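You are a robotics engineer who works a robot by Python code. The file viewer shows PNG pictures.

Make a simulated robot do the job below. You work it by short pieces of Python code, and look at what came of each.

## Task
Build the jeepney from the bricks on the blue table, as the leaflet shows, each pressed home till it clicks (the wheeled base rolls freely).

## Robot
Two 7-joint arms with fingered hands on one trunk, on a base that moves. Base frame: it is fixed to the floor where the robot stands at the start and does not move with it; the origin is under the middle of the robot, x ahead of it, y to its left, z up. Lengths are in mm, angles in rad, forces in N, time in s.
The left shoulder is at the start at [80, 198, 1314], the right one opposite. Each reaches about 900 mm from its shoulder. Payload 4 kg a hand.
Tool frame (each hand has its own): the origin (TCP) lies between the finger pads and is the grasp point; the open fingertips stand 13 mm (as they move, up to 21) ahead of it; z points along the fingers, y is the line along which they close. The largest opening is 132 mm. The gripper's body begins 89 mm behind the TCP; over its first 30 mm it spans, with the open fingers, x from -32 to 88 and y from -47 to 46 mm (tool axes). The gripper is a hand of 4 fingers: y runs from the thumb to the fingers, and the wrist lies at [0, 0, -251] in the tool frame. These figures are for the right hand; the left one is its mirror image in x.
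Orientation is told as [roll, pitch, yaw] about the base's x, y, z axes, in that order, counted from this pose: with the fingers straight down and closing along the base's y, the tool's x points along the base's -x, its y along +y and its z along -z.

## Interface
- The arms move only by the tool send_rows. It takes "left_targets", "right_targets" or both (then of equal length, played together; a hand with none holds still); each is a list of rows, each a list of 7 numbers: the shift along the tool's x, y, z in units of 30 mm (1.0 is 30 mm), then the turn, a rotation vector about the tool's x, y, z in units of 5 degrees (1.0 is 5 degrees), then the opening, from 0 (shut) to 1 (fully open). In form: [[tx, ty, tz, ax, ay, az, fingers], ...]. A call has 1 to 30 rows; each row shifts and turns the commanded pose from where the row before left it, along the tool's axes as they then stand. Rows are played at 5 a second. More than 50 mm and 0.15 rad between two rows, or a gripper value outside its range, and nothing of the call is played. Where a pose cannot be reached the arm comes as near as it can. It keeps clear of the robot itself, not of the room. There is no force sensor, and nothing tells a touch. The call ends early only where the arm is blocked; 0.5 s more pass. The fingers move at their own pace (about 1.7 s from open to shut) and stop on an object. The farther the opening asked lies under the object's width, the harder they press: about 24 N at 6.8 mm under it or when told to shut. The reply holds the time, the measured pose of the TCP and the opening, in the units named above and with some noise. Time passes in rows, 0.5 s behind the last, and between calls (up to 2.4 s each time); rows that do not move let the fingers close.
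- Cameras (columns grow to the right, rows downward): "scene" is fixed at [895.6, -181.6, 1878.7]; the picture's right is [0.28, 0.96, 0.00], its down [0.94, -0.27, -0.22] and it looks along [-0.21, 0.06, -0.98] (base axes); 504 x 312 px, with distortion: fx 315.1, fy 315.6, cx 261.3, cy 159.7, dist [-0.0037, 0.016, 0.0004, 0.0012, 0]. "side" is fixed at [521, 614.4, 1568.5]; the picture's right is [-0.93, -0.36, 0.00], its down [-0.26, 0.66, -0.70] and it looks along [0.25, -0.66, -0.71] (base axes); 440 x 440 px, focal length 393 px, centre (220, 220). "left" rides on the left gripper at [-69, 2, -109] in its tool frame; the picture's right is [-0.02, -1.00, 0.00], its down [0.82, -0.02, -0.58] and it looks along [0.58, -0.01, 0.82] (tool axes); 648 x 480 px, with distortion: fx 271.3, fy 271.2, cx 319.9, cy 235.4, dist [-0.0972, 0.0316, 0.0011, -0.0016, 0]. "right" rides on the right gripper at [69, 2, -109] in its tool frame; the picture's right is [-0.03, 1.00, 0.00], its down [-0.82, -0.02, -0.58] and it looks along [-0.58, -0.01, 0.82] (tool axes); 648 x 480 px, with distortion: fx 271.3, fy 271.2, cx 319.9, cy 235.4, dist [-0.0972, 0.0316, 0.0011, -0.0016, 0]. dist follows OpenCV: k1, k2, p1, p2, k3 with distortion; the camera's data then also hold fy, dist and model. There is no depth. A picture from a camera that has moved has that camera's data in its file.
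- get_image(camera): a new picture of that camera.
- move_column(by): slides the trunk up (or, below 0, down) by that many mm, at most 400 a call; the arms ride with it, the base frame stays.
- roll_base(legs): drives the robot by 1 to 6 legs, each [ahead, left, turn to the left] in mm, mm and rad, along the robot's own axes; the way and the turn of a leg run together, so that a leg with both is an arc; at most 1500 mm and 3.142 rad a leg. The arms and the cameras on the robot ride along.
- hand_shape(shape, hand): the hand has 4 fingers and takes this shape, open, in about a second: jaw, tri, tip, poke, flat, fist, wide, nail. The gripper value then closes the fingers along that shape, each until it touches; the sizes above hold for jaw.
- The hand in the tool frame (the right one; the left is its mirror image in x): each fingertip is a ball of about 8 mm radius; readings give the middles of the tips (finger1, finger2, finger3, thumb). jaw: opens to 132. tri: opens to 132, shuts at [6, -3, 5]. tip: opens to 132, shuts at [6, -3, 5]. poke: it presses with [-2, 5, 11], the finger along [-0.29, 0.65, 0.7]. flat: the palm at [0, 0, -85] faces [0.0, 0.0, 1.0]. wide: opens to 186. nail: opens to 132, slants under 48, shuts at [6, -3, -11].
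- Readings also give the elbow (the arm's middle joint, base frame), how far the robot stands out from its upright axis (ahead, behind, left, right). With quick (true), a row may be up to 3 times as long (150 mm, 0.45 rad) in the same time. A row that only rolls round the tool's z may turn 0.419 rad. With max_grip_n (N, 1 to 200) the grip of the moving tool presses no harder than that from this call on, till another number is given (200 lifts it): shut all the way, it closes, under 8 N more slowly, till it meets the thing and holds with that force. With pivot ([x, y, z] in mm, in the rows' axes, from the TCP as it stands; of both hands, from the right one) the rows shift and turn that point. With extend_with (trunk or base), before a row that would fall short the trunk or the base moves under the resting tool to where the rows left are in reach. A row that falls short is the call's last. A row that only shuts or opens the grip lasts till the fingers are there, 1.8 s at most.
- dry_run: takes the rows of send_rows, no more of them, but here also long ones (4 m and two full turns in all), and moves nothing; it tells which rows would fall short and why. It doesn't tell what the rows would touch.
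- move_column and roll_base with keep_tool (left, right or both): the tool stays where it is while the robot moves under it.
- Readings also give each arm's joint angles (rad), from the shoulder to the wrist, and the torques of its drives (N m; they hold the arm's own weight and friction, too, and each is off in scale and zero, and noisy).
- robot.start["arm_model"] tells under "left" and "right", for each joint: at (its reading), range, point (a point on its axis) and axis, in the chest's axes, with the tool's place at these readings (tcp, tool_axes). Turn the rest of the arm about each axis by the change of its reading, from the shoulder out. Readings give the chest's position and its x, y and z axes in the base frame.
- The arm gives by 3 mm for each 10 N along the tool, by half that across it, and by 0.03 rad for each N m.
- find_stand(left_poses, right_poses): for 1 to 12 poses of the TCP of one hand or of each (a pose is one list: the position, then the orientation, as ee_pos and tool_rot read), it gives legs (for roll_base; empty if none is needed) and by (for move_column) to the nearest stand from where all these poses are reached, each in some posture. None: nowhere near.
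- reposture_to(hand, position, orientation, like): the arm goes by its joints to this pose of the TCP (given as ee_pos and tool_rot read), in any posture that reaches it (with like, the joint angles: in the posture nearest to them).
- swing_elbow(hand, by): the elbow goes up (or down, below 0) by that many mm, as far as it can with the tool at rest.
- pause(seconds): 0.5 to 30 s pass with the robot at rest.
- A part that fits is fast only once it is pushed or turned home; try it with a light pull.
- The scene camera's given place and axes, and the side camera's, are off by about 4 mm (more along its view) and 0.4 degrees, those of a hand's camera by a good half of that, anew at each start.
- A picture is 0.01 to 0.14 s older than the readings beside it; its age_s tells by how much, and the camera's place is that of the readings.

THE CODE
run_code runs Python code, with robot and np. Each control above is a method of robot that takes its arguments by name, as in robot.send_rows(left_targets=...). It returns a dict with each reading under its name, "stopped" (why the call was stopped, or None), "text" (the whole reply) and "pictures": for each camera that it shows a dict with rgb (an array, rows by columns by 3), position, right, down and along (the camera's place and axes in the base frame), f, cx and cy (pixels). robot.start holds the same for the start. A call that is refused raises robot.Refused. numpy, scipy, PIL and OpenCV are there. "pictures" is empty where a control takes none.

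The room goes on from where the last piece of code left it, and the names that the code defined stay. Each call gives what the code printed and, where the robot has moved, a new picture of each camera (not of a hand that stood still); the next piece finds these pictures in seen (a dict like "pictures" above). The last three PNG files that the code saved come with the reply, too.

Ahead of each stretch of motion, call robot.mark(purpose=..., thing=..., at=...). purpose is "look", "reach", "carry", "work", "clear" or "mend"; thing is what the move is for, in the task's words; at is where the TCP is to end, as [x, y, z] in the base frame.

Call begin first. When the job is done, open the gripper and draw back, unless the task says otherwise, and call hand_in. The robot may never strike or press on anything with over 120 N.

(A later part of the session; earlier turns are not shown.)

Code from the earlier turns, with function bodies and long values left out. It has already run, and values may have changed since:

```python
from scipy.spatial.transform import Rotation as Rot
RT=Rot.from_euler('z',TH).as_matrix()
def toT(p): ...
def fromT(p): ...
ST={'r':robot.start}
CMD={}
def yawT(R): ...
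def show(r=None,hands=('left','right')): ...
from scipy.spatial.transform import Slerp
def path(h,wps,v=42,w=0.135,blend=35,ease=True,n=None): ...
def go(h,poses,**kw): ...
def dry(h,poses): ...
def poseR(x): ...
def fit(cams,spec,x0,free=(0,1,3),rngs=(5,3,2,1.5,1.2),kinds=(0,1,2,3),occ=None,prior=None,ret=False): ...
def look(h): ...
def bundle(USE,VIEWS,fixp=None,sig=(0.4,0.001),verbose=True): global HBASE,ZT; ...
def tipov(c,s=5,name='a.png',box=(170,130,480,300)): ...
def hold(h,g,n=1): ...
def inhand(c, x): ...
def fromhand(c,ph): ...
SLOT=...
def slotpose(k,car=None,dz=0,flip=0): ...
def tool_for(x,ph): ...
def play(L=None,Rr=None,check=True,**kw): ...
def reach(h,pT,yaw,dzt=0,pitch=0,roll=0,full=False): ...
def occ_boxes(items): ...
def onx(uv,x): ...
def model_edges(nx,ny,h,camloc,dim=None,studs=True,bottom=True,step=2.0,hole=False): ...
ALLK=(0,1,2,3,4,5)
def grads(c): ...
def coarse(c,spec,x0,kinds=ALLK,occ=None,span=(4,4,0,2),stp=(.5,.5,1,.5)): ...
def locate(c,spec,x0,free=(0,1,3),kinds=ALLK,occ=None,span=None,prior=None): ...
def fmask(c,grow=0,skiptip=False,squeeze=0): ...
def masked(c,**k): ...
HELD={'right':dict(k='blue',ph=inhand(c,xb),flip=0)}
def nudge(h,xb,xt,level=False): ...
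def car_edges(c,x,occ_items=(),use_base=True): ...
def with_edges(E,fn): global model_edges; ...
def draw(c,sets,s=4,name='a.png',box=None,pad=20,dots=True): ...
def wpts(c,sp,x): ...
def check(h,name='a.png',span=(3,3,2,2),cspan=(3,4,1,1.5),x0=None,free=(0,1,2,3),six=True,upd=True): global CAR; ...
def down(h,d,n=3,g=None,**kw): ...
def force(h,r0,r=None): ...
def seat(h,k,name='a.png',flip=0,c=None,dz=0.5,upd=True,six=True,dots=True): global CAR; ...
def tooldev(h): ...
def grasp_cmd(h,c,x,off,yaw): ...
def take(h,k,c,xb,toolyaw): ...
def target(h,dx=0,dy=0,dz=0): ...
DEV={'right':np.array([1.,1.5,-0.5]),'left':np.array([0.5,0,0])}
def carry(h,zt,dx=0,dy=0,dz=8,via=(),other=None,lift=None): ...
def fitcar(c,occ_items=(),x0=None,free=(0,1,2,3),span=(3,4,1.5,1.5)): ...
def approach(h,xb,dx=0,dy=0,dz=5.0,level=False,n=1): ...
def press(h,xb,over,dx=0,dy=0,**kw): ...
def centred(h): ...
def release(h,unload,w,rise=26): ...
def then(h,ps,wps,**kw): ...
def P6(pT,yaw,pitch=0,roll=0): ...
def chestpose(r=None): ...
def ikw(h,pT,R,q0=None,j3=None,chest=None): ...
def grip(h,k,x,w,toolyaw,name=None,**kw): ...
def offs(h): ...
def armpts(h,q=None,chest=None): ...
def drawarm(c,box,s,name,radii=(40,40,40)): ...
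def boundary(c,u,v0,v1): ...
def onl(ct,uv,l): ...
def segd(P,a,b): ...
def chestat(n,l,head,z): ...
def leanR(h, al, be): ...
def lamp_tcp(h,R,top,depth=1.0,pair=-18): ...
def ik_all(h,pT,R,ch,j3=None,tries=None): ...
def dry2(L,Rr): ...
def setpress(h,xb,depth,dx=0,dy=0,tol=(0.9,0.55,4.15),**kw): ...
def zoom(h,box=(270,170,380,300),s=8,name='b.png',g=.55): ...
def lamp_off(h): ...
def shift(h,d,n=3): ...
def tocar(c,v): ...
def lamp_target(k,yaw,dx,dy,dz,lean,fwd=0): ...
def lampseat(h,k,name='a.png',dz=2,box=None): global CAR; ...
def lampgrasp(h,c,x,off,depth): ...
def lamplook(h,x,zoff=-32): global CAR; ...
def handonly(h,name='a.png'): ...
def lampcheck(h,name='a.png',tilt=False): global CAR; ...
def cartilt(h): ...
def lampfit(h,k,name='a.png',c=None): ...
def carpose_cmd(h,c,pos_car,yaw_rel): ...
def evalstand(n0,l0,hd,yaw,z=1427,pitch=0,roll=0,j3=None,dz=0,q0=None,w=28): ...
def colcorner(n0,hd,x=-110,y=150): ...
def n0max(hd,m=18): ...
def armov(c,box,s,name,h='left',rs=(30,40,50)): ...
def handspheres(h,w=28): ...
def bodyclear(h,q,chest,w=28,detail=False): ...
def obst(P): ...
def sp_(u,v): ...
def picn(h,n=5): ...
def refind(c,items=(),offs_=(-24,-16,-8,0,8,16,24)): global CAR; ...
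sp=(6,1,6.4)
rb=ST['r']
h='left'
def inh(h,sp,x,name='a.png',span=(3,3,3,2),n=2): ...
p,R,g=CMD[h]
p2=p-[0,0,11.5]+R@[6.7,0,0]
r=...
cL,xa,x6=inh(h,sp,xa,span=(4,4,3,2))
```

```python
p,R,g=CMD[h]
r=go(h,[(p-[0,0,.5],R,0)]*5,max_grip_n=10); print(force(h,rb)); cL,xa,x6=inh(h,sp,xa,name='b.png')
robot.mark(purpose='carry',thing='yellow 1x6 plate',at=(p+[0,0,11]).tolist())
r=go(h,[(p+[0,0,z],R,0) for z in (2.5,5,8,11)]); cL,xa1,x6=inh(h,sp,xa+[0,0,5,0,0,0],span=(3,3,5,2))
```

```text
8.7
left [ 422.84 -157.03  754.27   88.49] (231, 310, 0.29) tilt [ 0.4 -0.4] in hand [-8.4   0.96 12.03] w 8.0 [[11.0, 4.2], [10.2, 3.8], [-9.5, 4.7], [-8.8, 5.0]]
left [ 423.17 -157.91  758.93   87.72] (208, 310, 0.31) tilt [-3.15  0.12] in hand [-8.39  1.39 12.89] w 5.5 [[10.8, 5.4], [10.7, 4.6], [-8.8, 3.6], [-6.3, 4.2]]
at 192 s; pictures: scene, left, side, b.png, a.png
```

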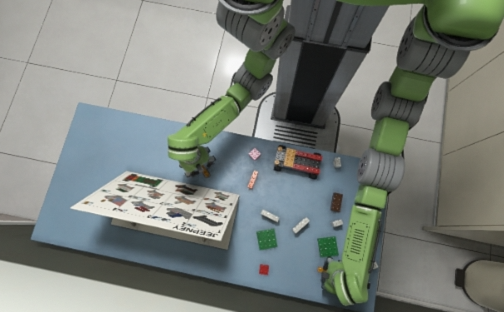

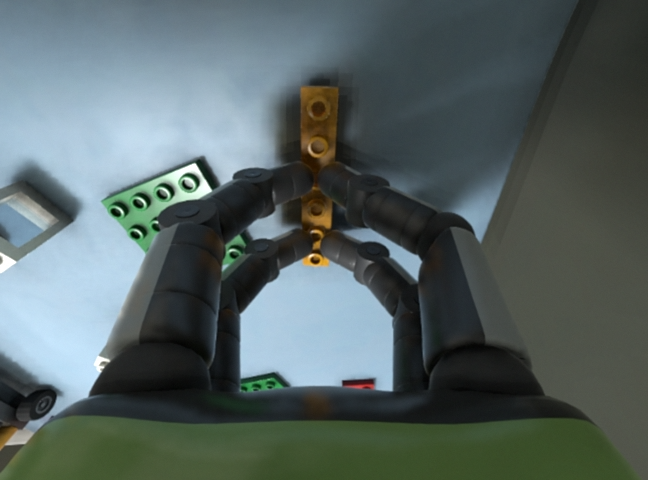

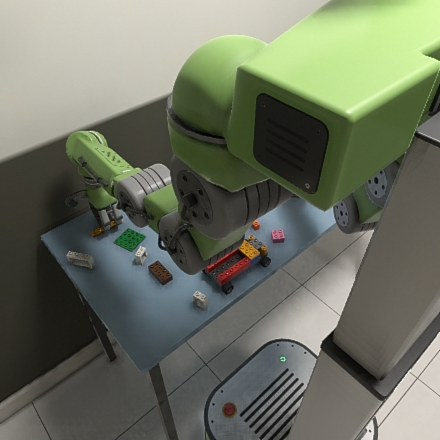

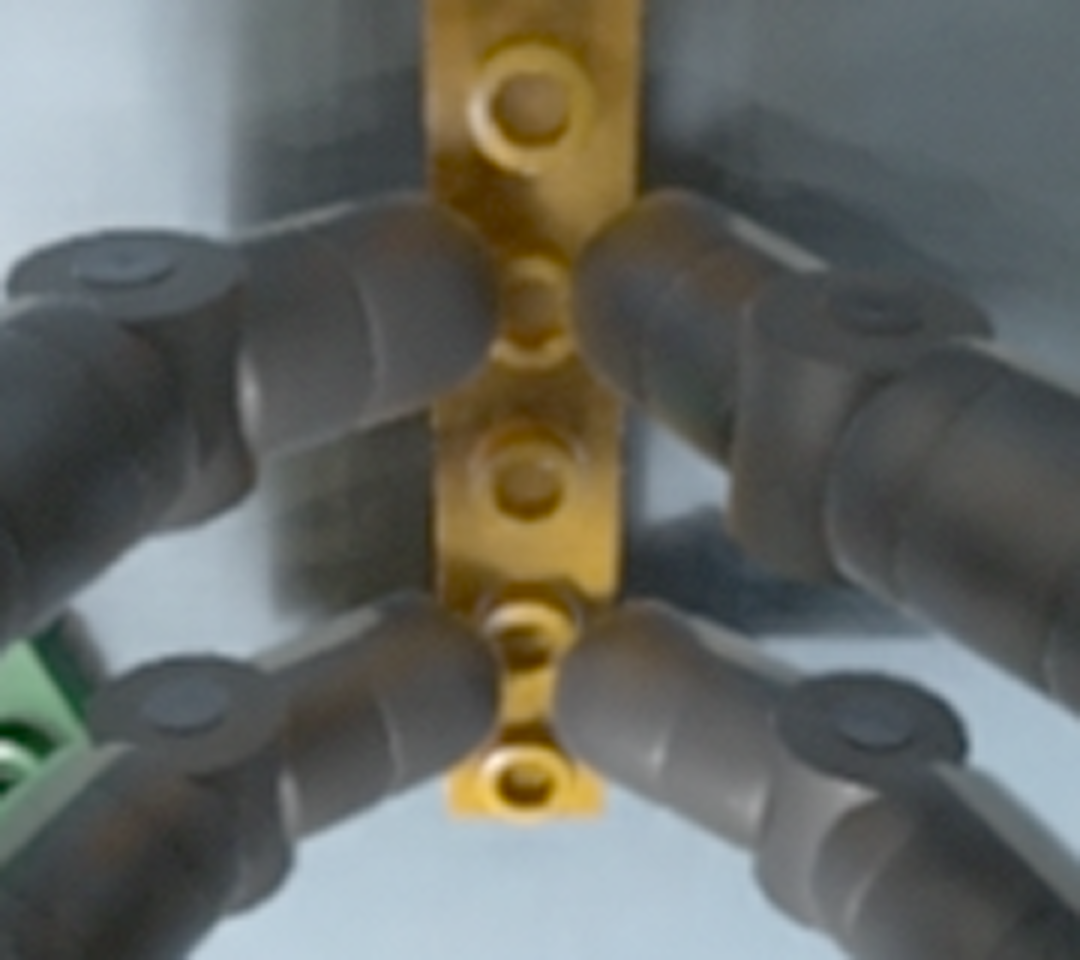

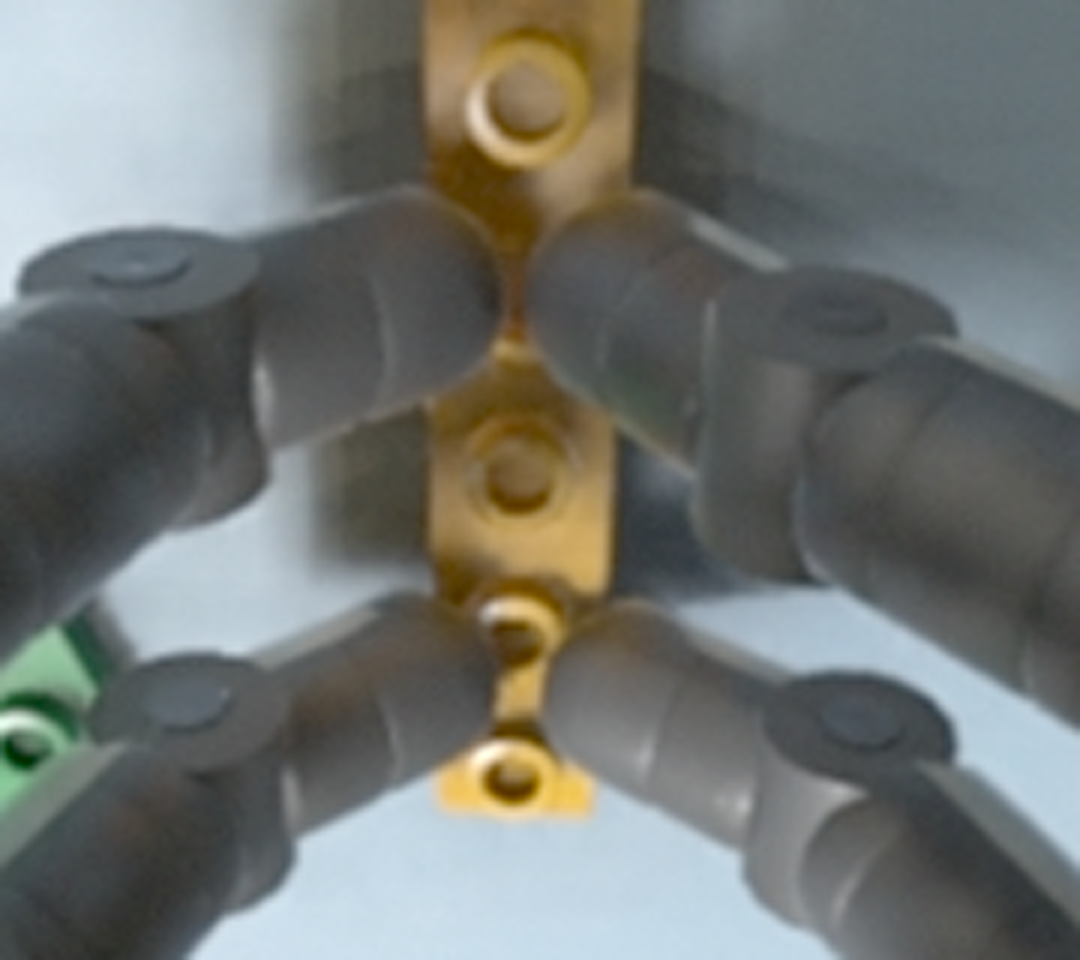

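```python
for i in range(2):
    r=robot.pause(seconds=1.5); ST['r']=r; cL,xa1,x6=inh(h,sp,xa1,name='ab'[i]+'.png')
```

```text
left [ 421.8  -158.51  759.41   87.69] (208, 310, 0.32) tilt [-3.69  0.13] in hand [-8.41  1.38 12.85] w 5.5 [[10.8, 5.4], [10.7, 4.6], [-8.8, 3.6], [-6.3, 4.2]]
left [ 421.8  -158.49  759.44   87.71] (207, 310, 0.31) tilt [-3.28  0.18] in hand [-8.43  1.38 12.82] w 5.5 [[10.8, 5.4], [10.7, 4.6], [-8.8, 3.6], [-6.3, 4.2]]
at 195 s; pictures: scene, side, a.png, b.png
```

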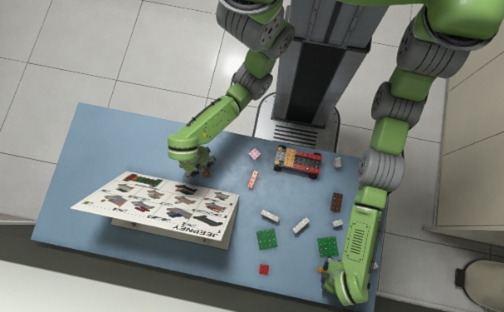

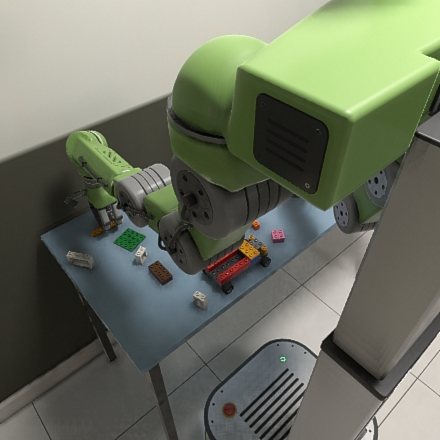

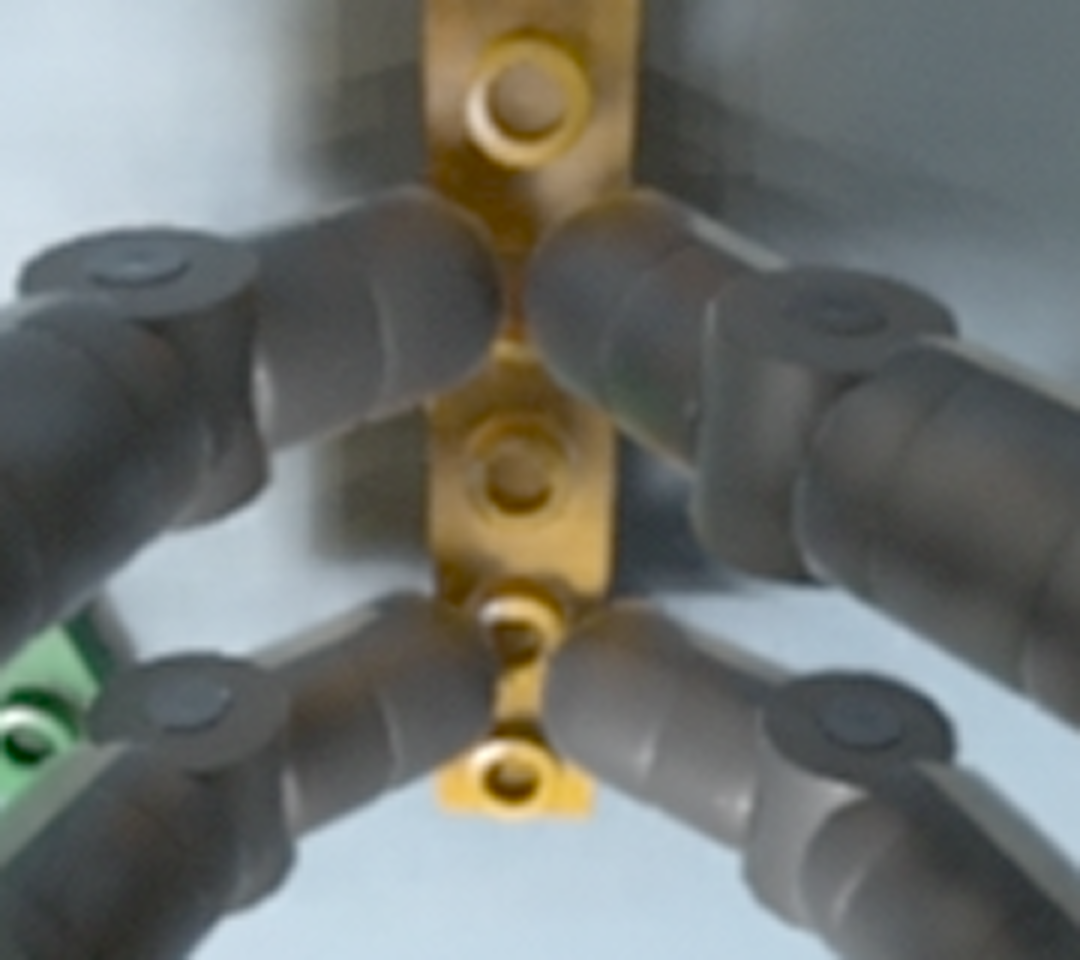

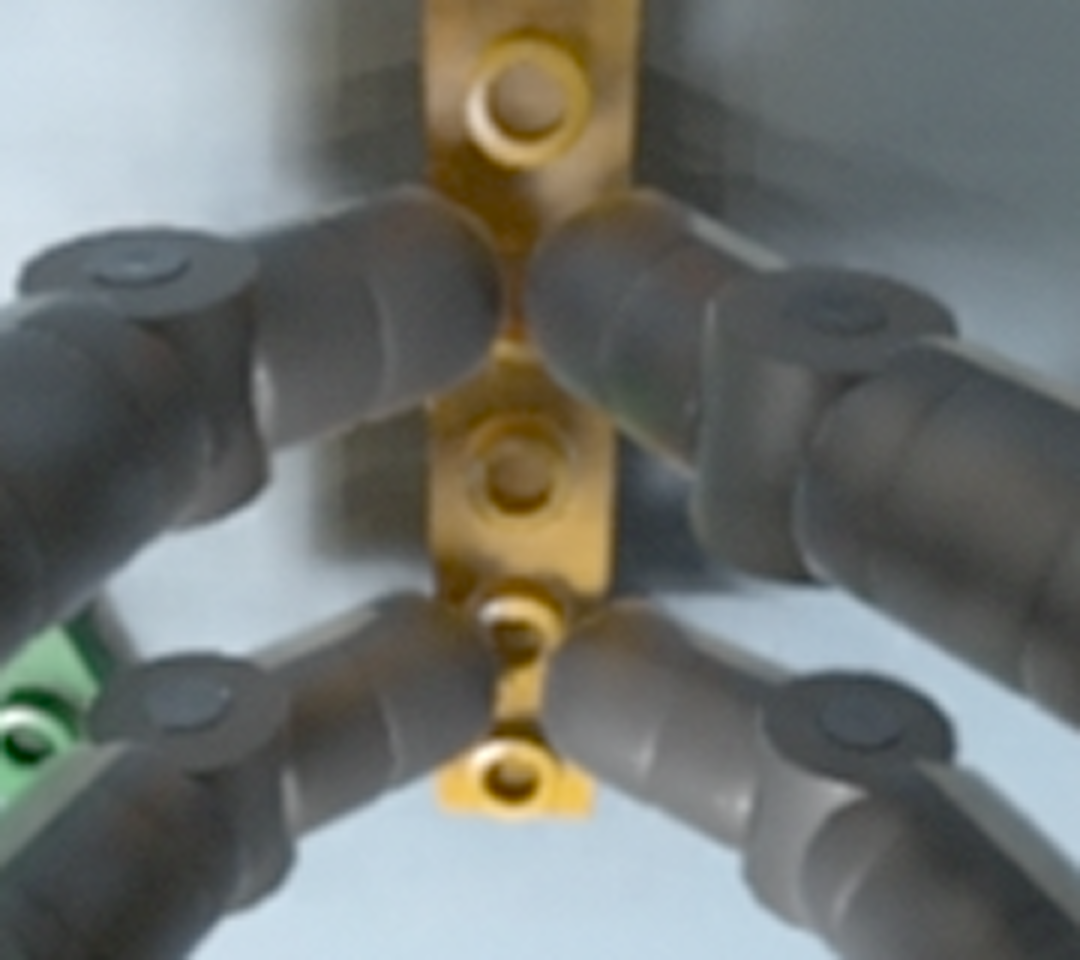

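```python
xh=xa1.copy(); xh[4:]=[-1.5,0]; take(h,'y16F',cL,xh,88); DEV[h]=np.array([0,-0.5,-1.0])
pT,R=tool_for(target(h,-3,0,9),HELD[h]['ph']); pT=pT-RT@DEV[h]; a=CMD[h][0]
ps=path(h,[(a+[0,0,50],None,None),(np.r_[pT[:2],848],R,None),(pT,R,None)],v=36,blend=30); print(len(ps),dry(h,ps))
robot.mark(purpose='carry',thing='yellow 1x6 plate',at=pT.tolist())
r=go(h,ps); show(hands=('left',)); xb=check(h,cspan=(4,6,1,1.5))
```

```text
flip (np.float64(0.7417166964302453), 180)
14 every row is in reach
left fingertips at the last pose, as now bent (base frame): [[742.0, 39.0, 823.0], [724.0, 7.0, 823.0], [741.0, -3.0, 823.0], [757.0, 31.0, 823.0]]
t 199.4 stopped None
left T [ 101.5 -308.9  827.5] rpyT [ 1.6   0.17 88.58] w 4.4 dev [ 0.8  1.6 -1.2] [-0.26  0.01 -0.16] q [-0.661, -0.922, 1.405, 1.342, 2.295, 2.335, -0.236]
brick [ 102.65 -303.29  811.14   89.32    0.97    1.6 ] (155, 311, 0.34) in hand [-7.98 -1.51 15.51]
car [  73.91 -340.57  780.06  -91.12] (592, 1453, 0.32)
OFF car-x -5.77 car-y 3.98 up 5.60 yaw 0.44
at 199 s; pictures: scene, left, side, a.png
```

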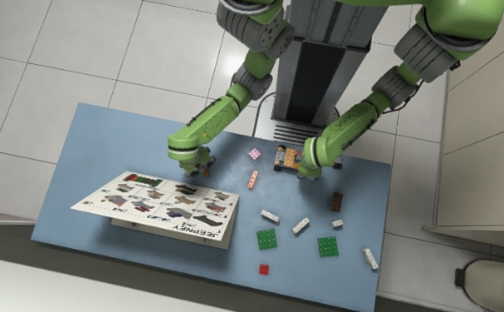

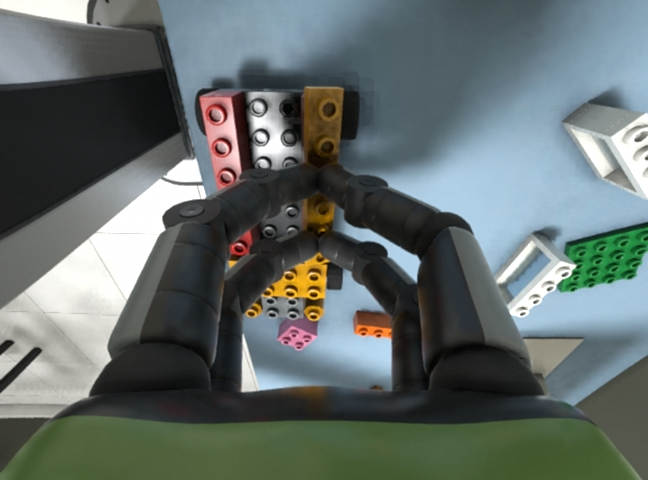

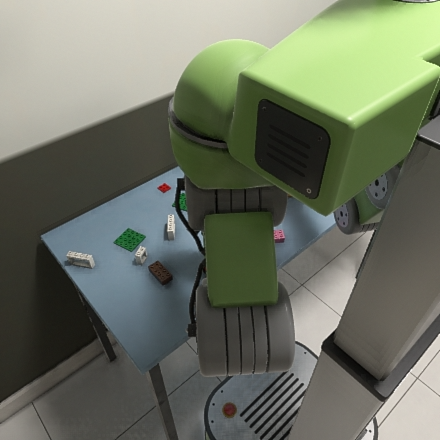

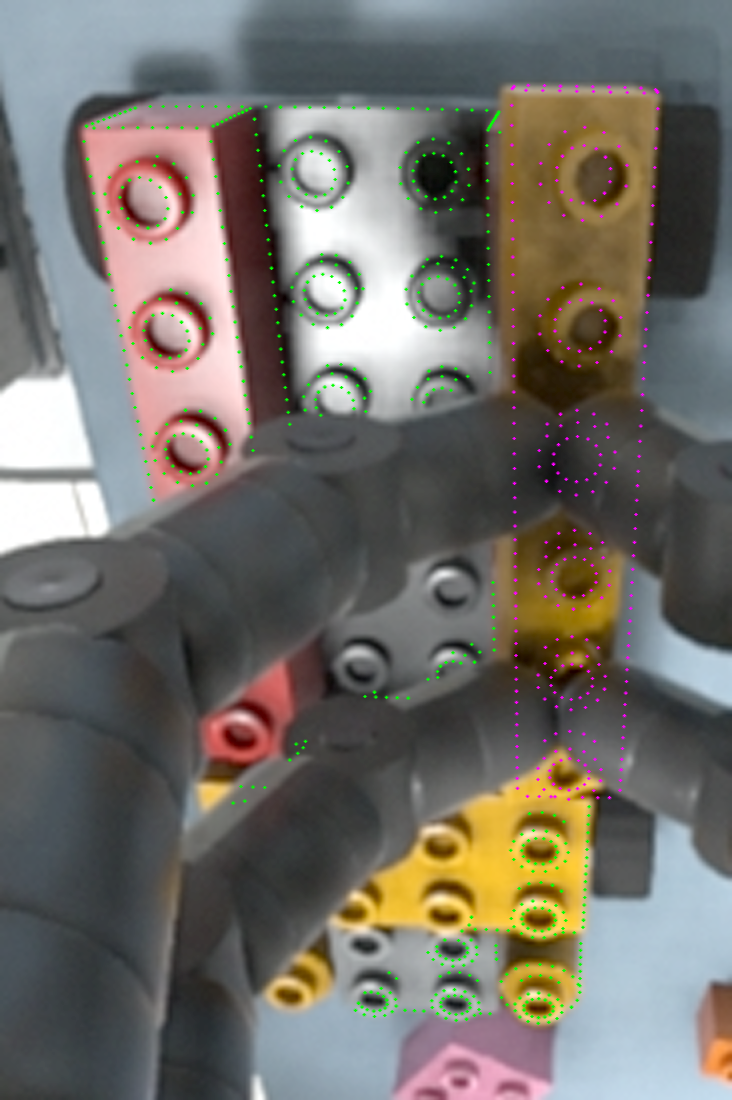

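```python
c=picn(h,4); cm=masked(c,skiptip=False,grow=0); print(c['tips'])
x0=fromhand(c,(np.array([-8.4,0.5,13.5]),inhand(cL,np.r_[xa1[:4],0,0])[1])); res=[]
for roll in (-25,-18,-12,-6,0,6,12,18,25):
    x=x0.copy(); x[4]=roll
    x=coarse(cm,sp,x,span=(3,3,3,2)); x,q=fit([cm],sp,x,free=range(6),kinds=ALLK,rngs=(1.5,1.25,1,1),prior={5:.1})
    res.append((q[0]/q[1]/q[2],x,q)); print(roll,x,q,inhand(c,x)[0])
xb=max(res,key=lambda t:t[0])[1]
draw(cm,[wpts(c,sp,xb)],s=6,box=(270,75,370,280)); draw(cm,[wpts(c,sp,xb)],s=6,box=(270,75,370,280),dots=False,name='b.png')
```

```text
[[-17.9, 7.5, 3.9], [18.4, 7.1, 2.3], [17.2, -8.4, 3.8], [-19.0, -4.9, 2.5]]
-25 [ 101.11 -303.35  810.58   89.58  -23.34   -0.04] (110, 371, 0.39) [-7.88  0.02 16.11]
-18 [ 101.86 -303.36  810.28   87.68  -20.29    0.35] (129, 371, 0.31) [-7.89 -0.74 16.39]
-12 [ 102.   -303.54  809.25   88.08  -15.47    0.4 ] (128, 372, 0.3) [-7.71 -0.91 17.42]
-6 [ 101.34 -303.55  809.22   87.14    2.26    0.98] (131, 311, 0.37) [-7.69 -0.25 17.47]
0 [ 102.33 -303.44  810.5    88.65    2.17    1.76] (127, 311, 0.38) [-7.82 -1.21 16.16]
6 [ 102.35 -303.41  810.76   88.72    3.      1.47] (123, 311, 0.34) [-7.85 -1.22 15.91]
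12 [ 102.1  -303.36  811.65   87.89   21.02    0.16] (196, 371, 0.28) [-7.89 -0.94 15.02]
18 [ 102.08 -303.35  811.69   87.86   21.09    0.15] (195, 371, 0.27) [-7.9  -0.92 14.98]
25 [ 102.08 -303.34  811.72   87.85   21.04    0.13] (195, 371, 0.27) [-7.92 -0.92 14.95]
at 199 s; pictures: a.png, b.png
```

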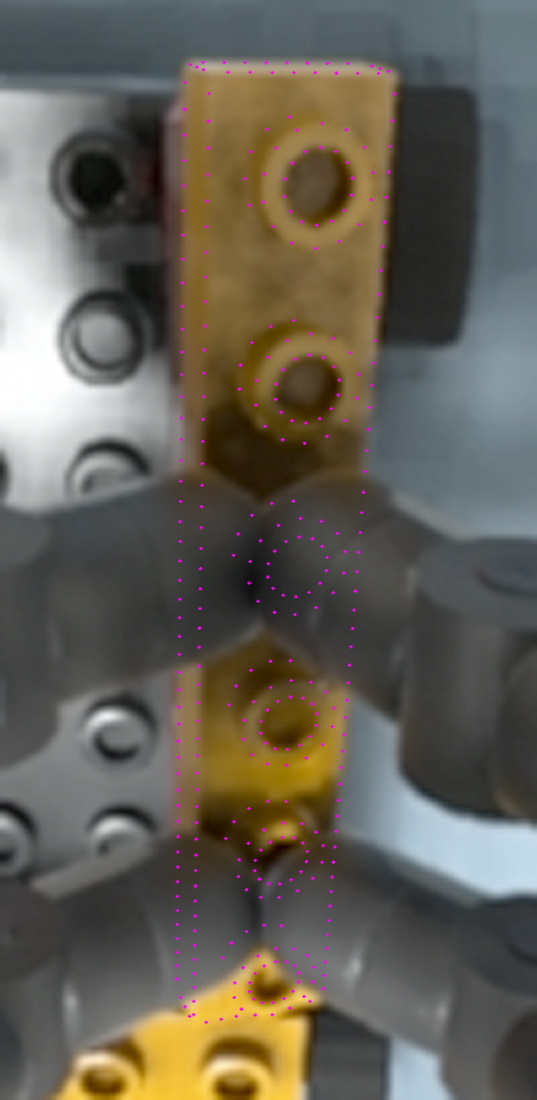

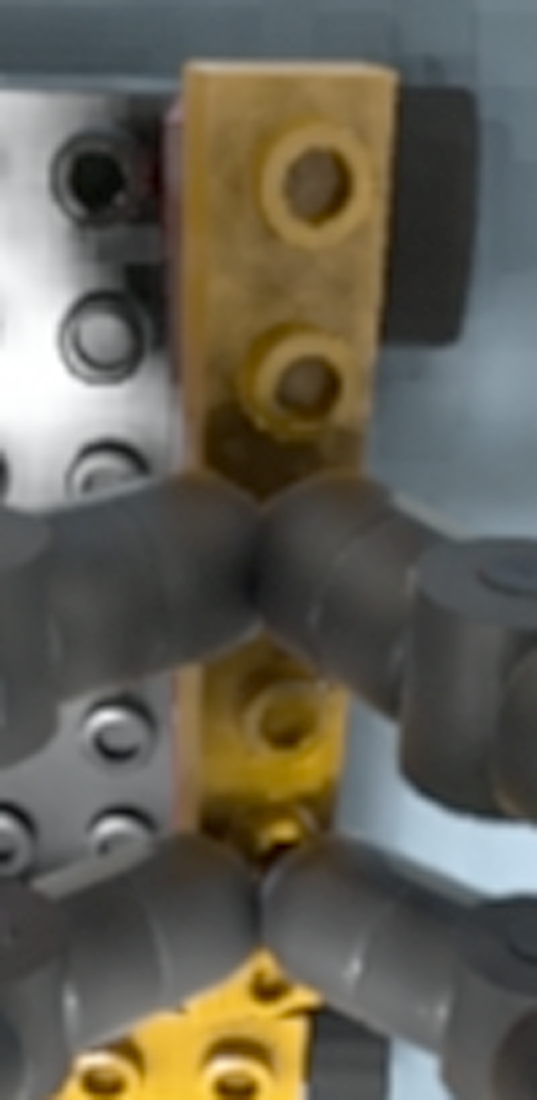

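```python
HELD[h]['ph']=inhand(c,xb); HELD[h]['xb']=xb
CAR,qc,E=fitcar(masked(c,grow=1.5,squeeze=2),[(sp,xb)]); print(CAR,qc)
xt=target(h,-1.5,0,7.5); p1,R1=nudge(h,xb,xt,level=True); p0,R0,g=CMD[h]
piv=fromT(xb[:3]); sl=Slerp([0,1],Rot.from_matrix([R0,R1])); loc=R0.T@(p0-piv); piv1=p1-R1@loc
ps=[]
for u in (.08,.25,.45,.65,.83,.95,1):
    Ru=sl(u).as_matrix(); ps.append((piv+(piv1-piv)*u+[0,0,1.5*np.sin(np.pi*u**.6)]+Ru@loc,Ru,g))
print(toT(p1),yawT(R1),toT(piv1)); print(dry(h,ps))
```

```text
[  73.9  -340.57  780.06  -91.14   -0.06   -0.1 ] (584, 1425, 0.33)
[  91.64 -314.5   828.9 ] [-19.43   0.2   89.77] [  98.95 -307.49  813.42]
every row is in reach
left fingertips at the last pose, as now bent (base frame): [[736.0, 36.0, 821.0], [719.0, 5.0, 822.0], [732.0, -2.0, 827.0], [747.0, 32.0, 826.0]]
at 199 s; pictures: scene, side
```

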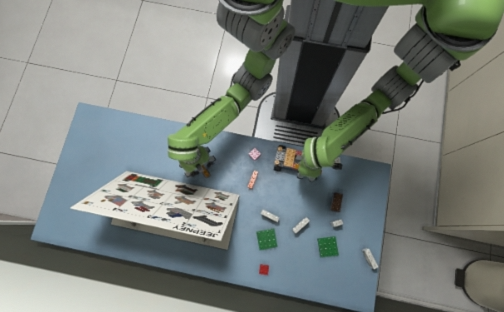

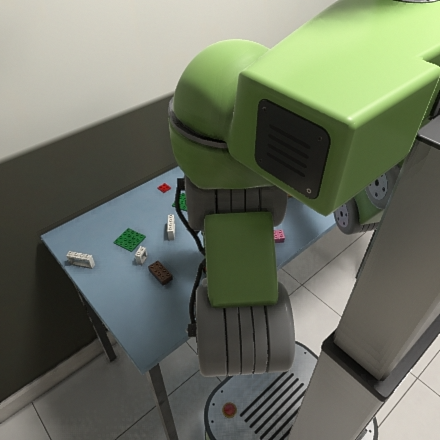

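```python
robot.mark(purpose='mend',thing='yellow 1x6 plate',at=p1.tolist())
r=go(h,ps); show(hands=('left',)); print(r['left_fingertips'])
def check6(h,rolls=(0,),name='a.png',span=(3,3,3,2)):
    global CAR
    H=HELD[h]; sp=SLOT[H['k']][0]; c=picn(h,3); cm=masked(c,grow=0); x0=fromhand(c,H['ph']); res=[]
    for roll in rolls:
        x=x0.copy(); x[4]+=roll; x=coarse(cm,sp,x,span=span); x,q=fit([cm],sp,x,free=range(6),kinds=ALLK,rngs=(1.5,1.25,1,1),prior={5:.1}); res.append((q[0]/q[1]/q[2],x,q))
    _,xb,q=max(res,key=lambda t:t[0]); cB=masked(c,grow=1.5,squeeze=1)
    CAR,qc,E=fitcar(cB,[(sp,xb)],span=(4,5,1.5,1.5)); H['ph']=inhand(c,xb); H['xb']=xb; H['c']=c
    xt=slotpose(H['k'],flip=H['flip']); d=poseR(CAR).T@(xb[:3]-poseR(xb)[:,2]*sp[2]-xt[:3]+[0,0,sp[2]])
    print('part',xb,q,'in hand',H['ph'][0],'| car',CAR[:4],qc); print('BOTTOM OFF x %.2f y %.2f up %.2f yaw %.2f roll %.1f pitch %.1f'%(*d,(xb[3]-xt[3]+180)%360-180,xb[4],xb[5]))
    if name: draw(cB,[wpts(c,sp,xb),E[0]@poseR(CAR).T+CAR[:3]],name=name)
    return xb
xb=check6(h,rolls=(-10,0,10))
```

```text
t 201.2 stopped None
left T [  91.7 -314.6  827.5] rpyT [-19.37   0.34  89.9 ] w 4.3 dev [ 0.1 -0.1 -1.4] [-0.15  0.06  0.13] q [-0.967, -1.042, 1.15, 1.717, 2.218, 1.979, 0.26]
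[[-17.9, 7.5, 3.9], [18.4, 7.1, 2.3], [17.2, -8.4, 3.8], [-19.0, -4.9, 2.5]]
part [  97.22 -308.87  812.88   88.92    0.64    0.6 ] (201, 371, 0.23) in hand [-7.65 -0.86 15.62] | car [  74.16 -340.15  780.24  -91.3 ] (569, 1392, 0.32)
BOTTOM OFF x 0.32 y -1.97 up 7.25 yaw 0.22 roll 0.6 pitch 0.6
at 201 s; pictures: scene, left, side, a.png
```

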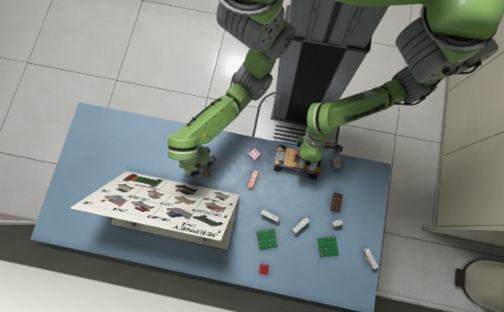

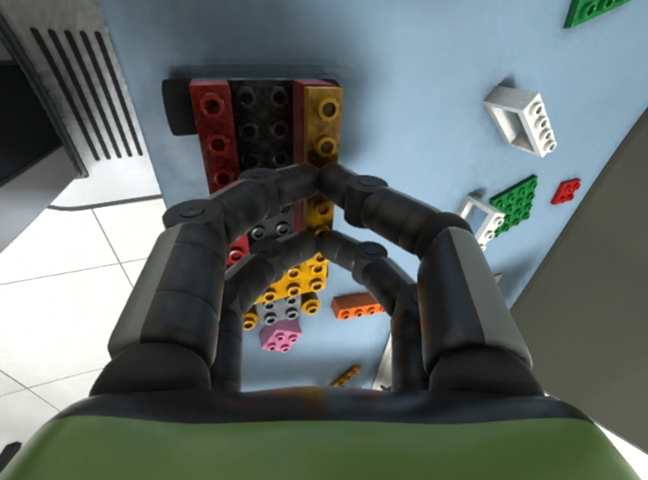

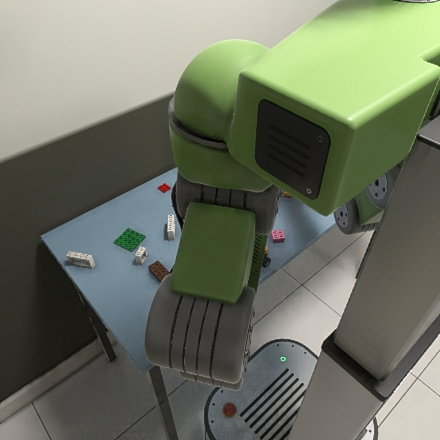

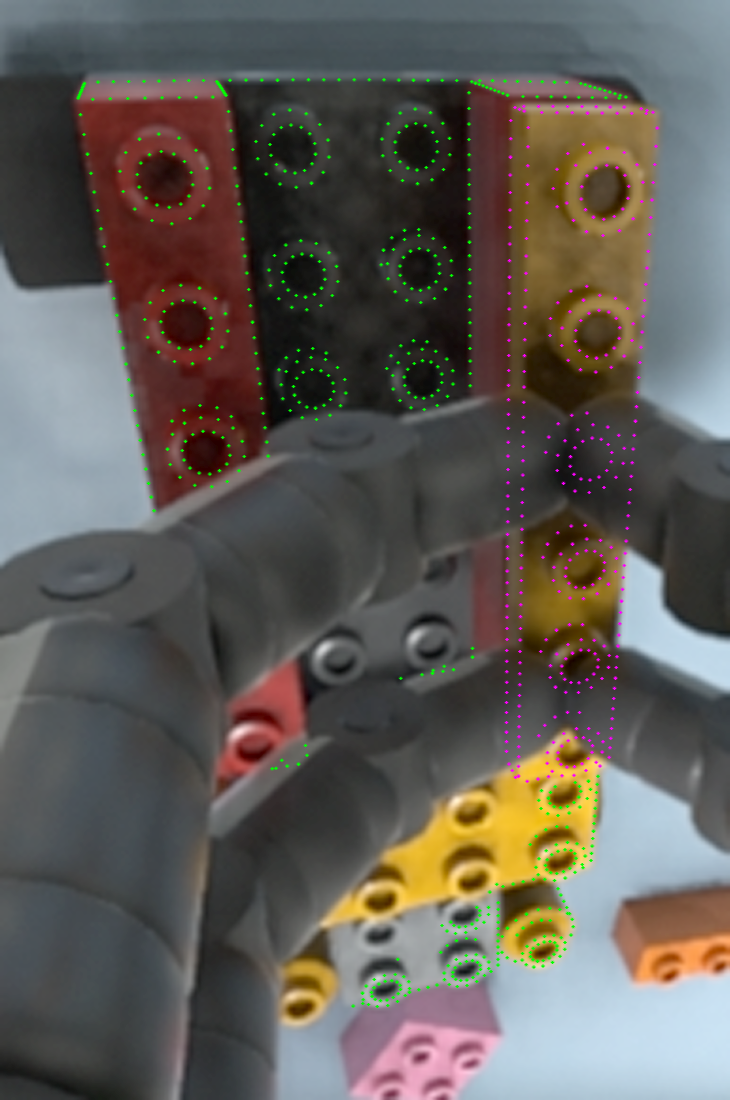

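```python
p,R,g=CMD[h]; M_=RT@poseR(CAR); r0=ST['r']
r=go(h,[(p+M_@d,R,g) for d in ([-.5,1.2,0],[-.7,2.0,-.6],[-.7,2.0,-1.7])]); xb=check6(h)
```

```text
part [  99.32 -308.29  813.5    88.97    1.9     0.57] (200, 371, 0.22) in hand [-7.7  -0.79 15.43] | car [  74.69 -340.53  781.39  -91.18] (554, 1434, 0.37)
BOTTOM OFF x -0.67 y -0.39 up 6.62 yaw 0.14 roll 1.9 pitch 0.6
at 202 s; pictures: scene, side, a.png
```

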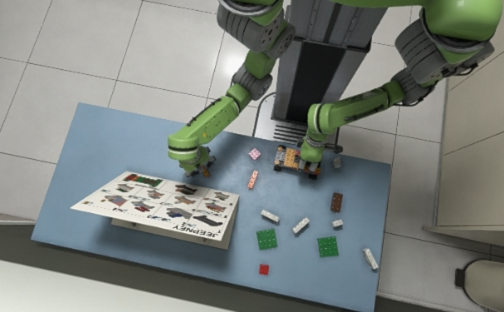

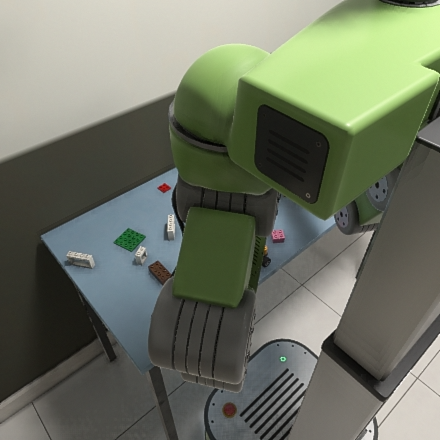

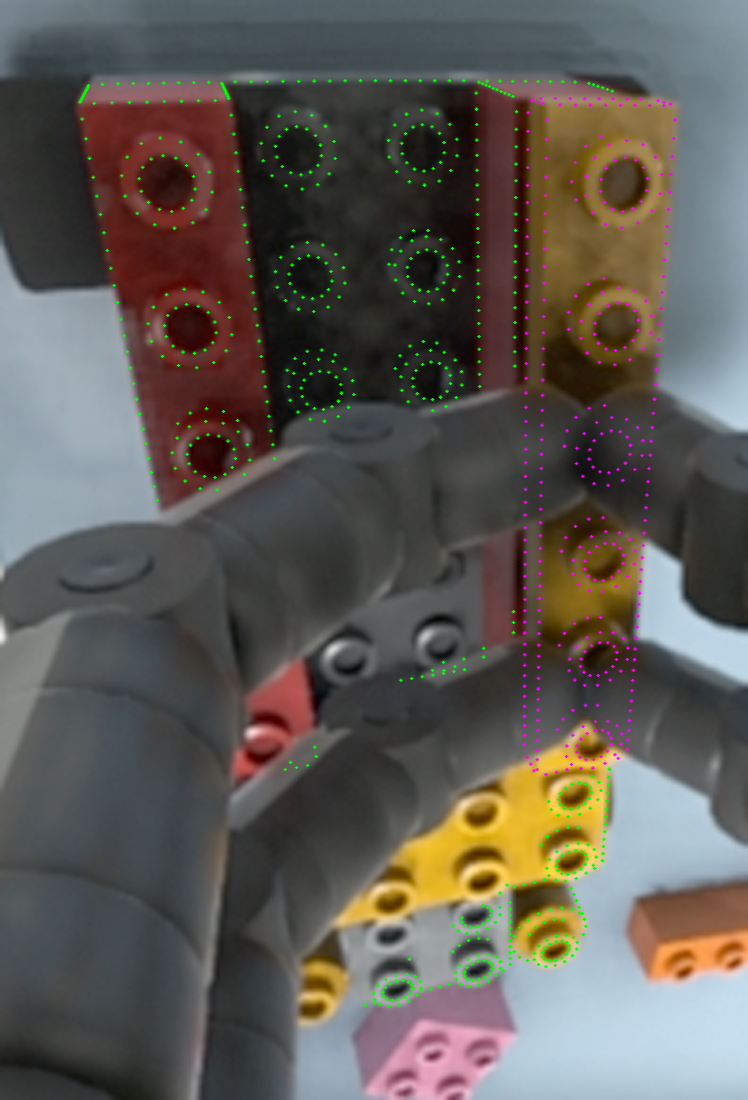

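```python
p,R,g=CMD[h]; robot.mark(purpose='work',thing='yellow 1x6 plate',at=(p-[0,0,4]).tolist())
r=go(h,[(p+M_@d,R,g) for d in ([.3,.35,-1],[.4,.4,-2.2],[.4,.4,-3.2],[.4,.4,-4])]); print('F',force(h,r0)); xb=check6(h,rolls=(0,-8))
```

```text
F 2.7
part [  98.63 -308.14  808.66   88.75    1.15    0.42] (199, 371, 0.21) in hand [-7.71 -0.91 15.31] | car [  73.82 -339.55  779.77  -91.26] (592, 1435, 0.3)
BOTTOM OFF x 0.13 y -0.10 up 3.37 yaw 0.01 roll 1.2 pitch 0.4
at 203 s; pictures: scene, left, side, a.png
```

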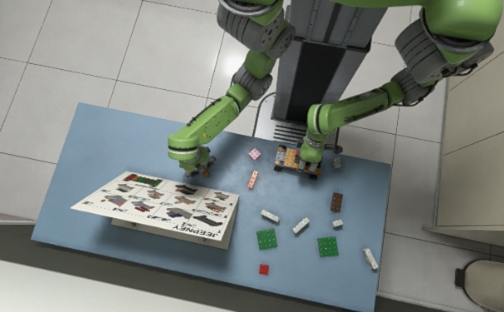

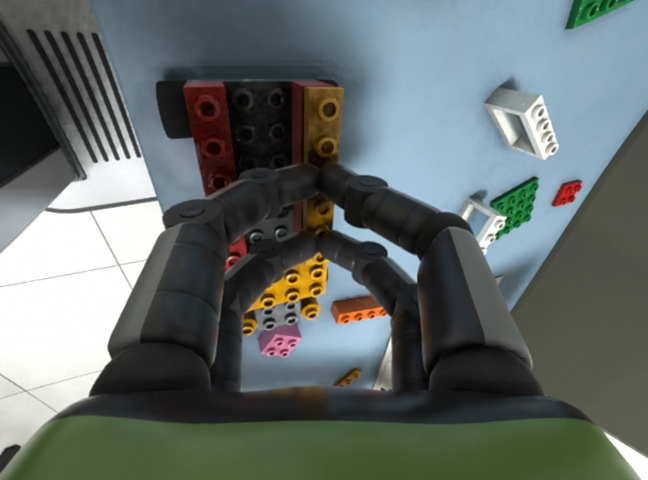

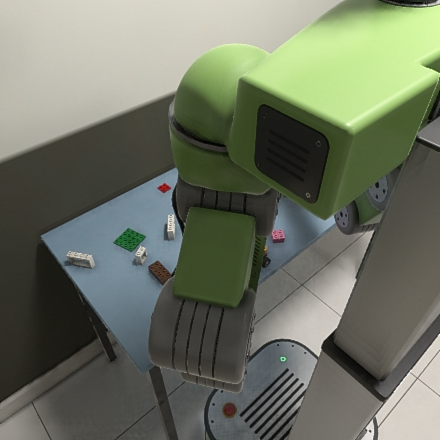

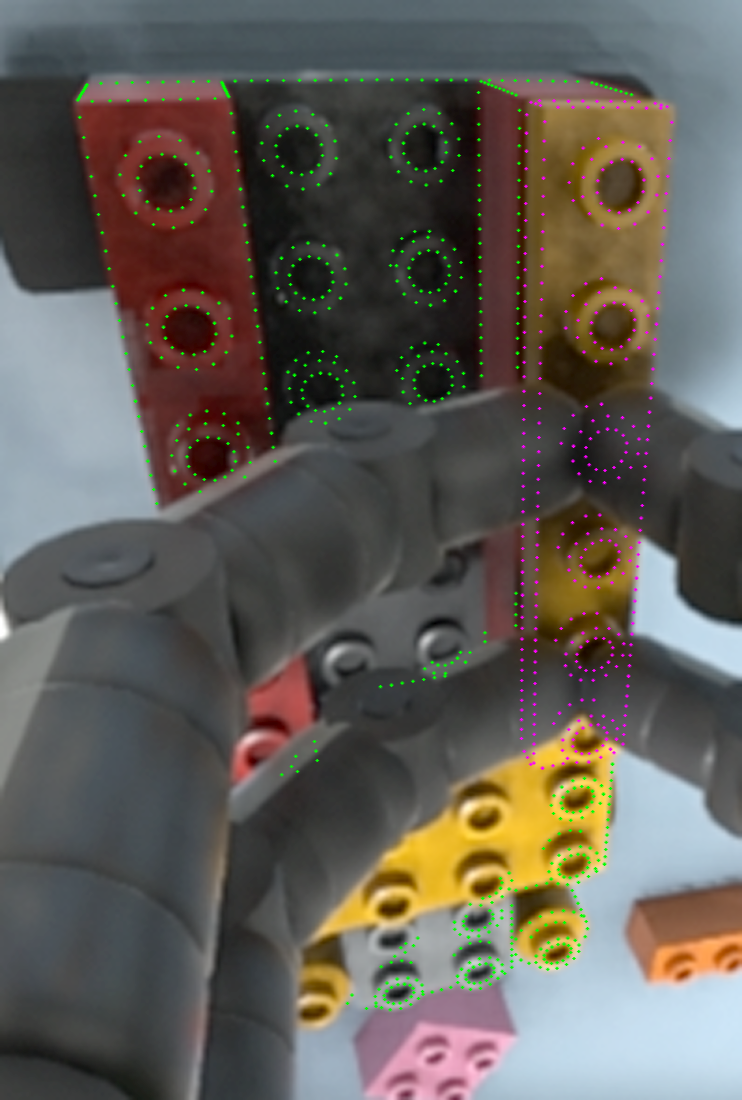

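```python
r=down(h,4.5,n=3); print('F',force(h,r0),r['left_fingertips']); xb=check6(h,rolls=(0,-8))
```

```text
F 13.4 [[-18.1, 6.8, 3.4], [18.4, 7.1, 2.3], [17.2, -8.4, 3.8], [-18.2, -6.4, 3.4]]
part [  98.52 -308.05  809.41   88.88    0.52    0.34] (202, 371, 0.2) in hand [-7.75 -1.08 14.87] | car [  73.86 -339.56  781.05  -91.14] (579, 1425, 0.33)
BOTTOM OFF x 0.08 y -0.15 up 2.91 yaw 0.02 roll 0.5 pitch 0.3
at 204 s; pictures: scene, side, a.png
```

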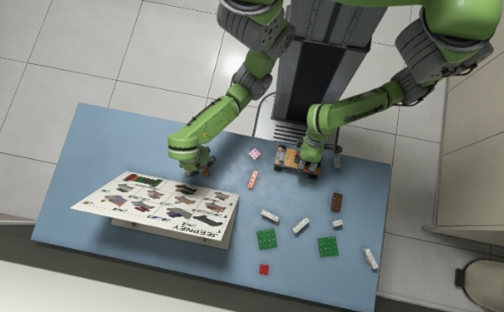

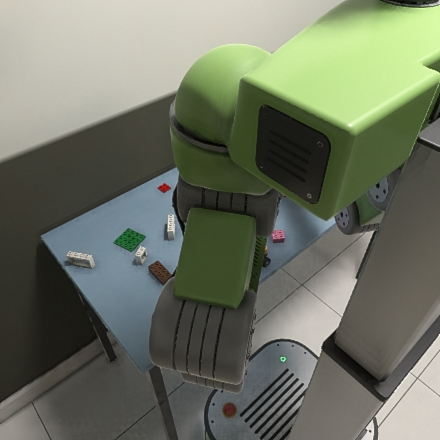

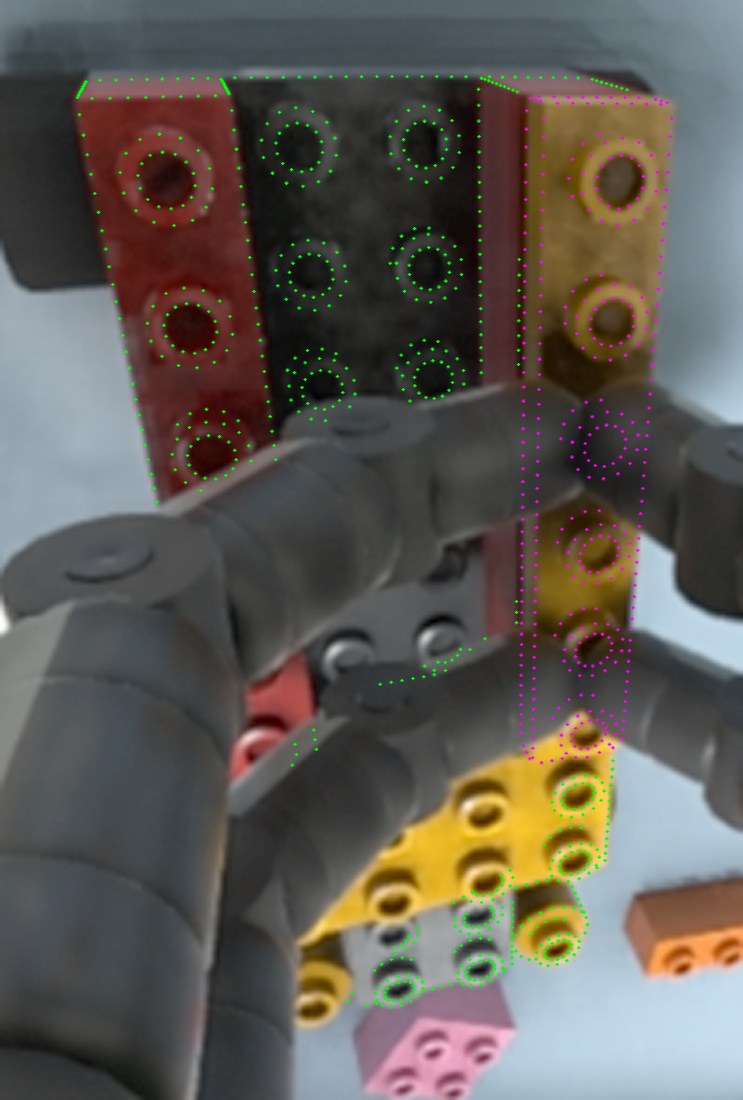

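```python
r=down(h,7,n=3); print('F',force(h,r0),r['left_fingertips']); xb=check6(h,name=None)
if abs(xb[4])<4 and abs(offs(h)[1])<.8:
    r=down(h,7,n=3); print('F',force(h,r0),r['left_fingertips']); xb=check6(h); centred(h)
```

```text
F 23.7 [[-17.7, 6.2, 2.8], [18.4, 7.1, 2.3], [17.2, -8.4, 3.8], [-18.2, -6.4, 3.4]]
part [  98.22 -309.08  806.34   89.06    0.23   -0.25] (195, 371, 0.23) in hand [-7.84 -1.53 14.52] | car [  73.49 -340.6   780.99  -91.11] (596, 1388, 0.33)
BOTTOM OFF x -0.04 y -0.05 up -0.15 yaw 0.17 roll 0.2 pitch -0.2
F 35.8 [[-17.7, 6.2, 2.8], [18.2, 5.9, 2.4], [17.7, -9.5, 2.2], [-18.7, -5.8, 2.7]]
part [  98.01 -310.93  805.31   88.88   -0.41   -0.21] (193, 371, 0.2) in hand [-7.88 -1.97 14.  ] | car [  73.32 -342.49  779.82  -91.18] (590, 1388, 0.38)
BOTTOM OFF x -0.09 y -0.05 up 0.01 yaw 0.07 roll -0.4 pitch -0.2
up if centred -0.14
at 206 s; pictures: scene, left, side, a.png
```

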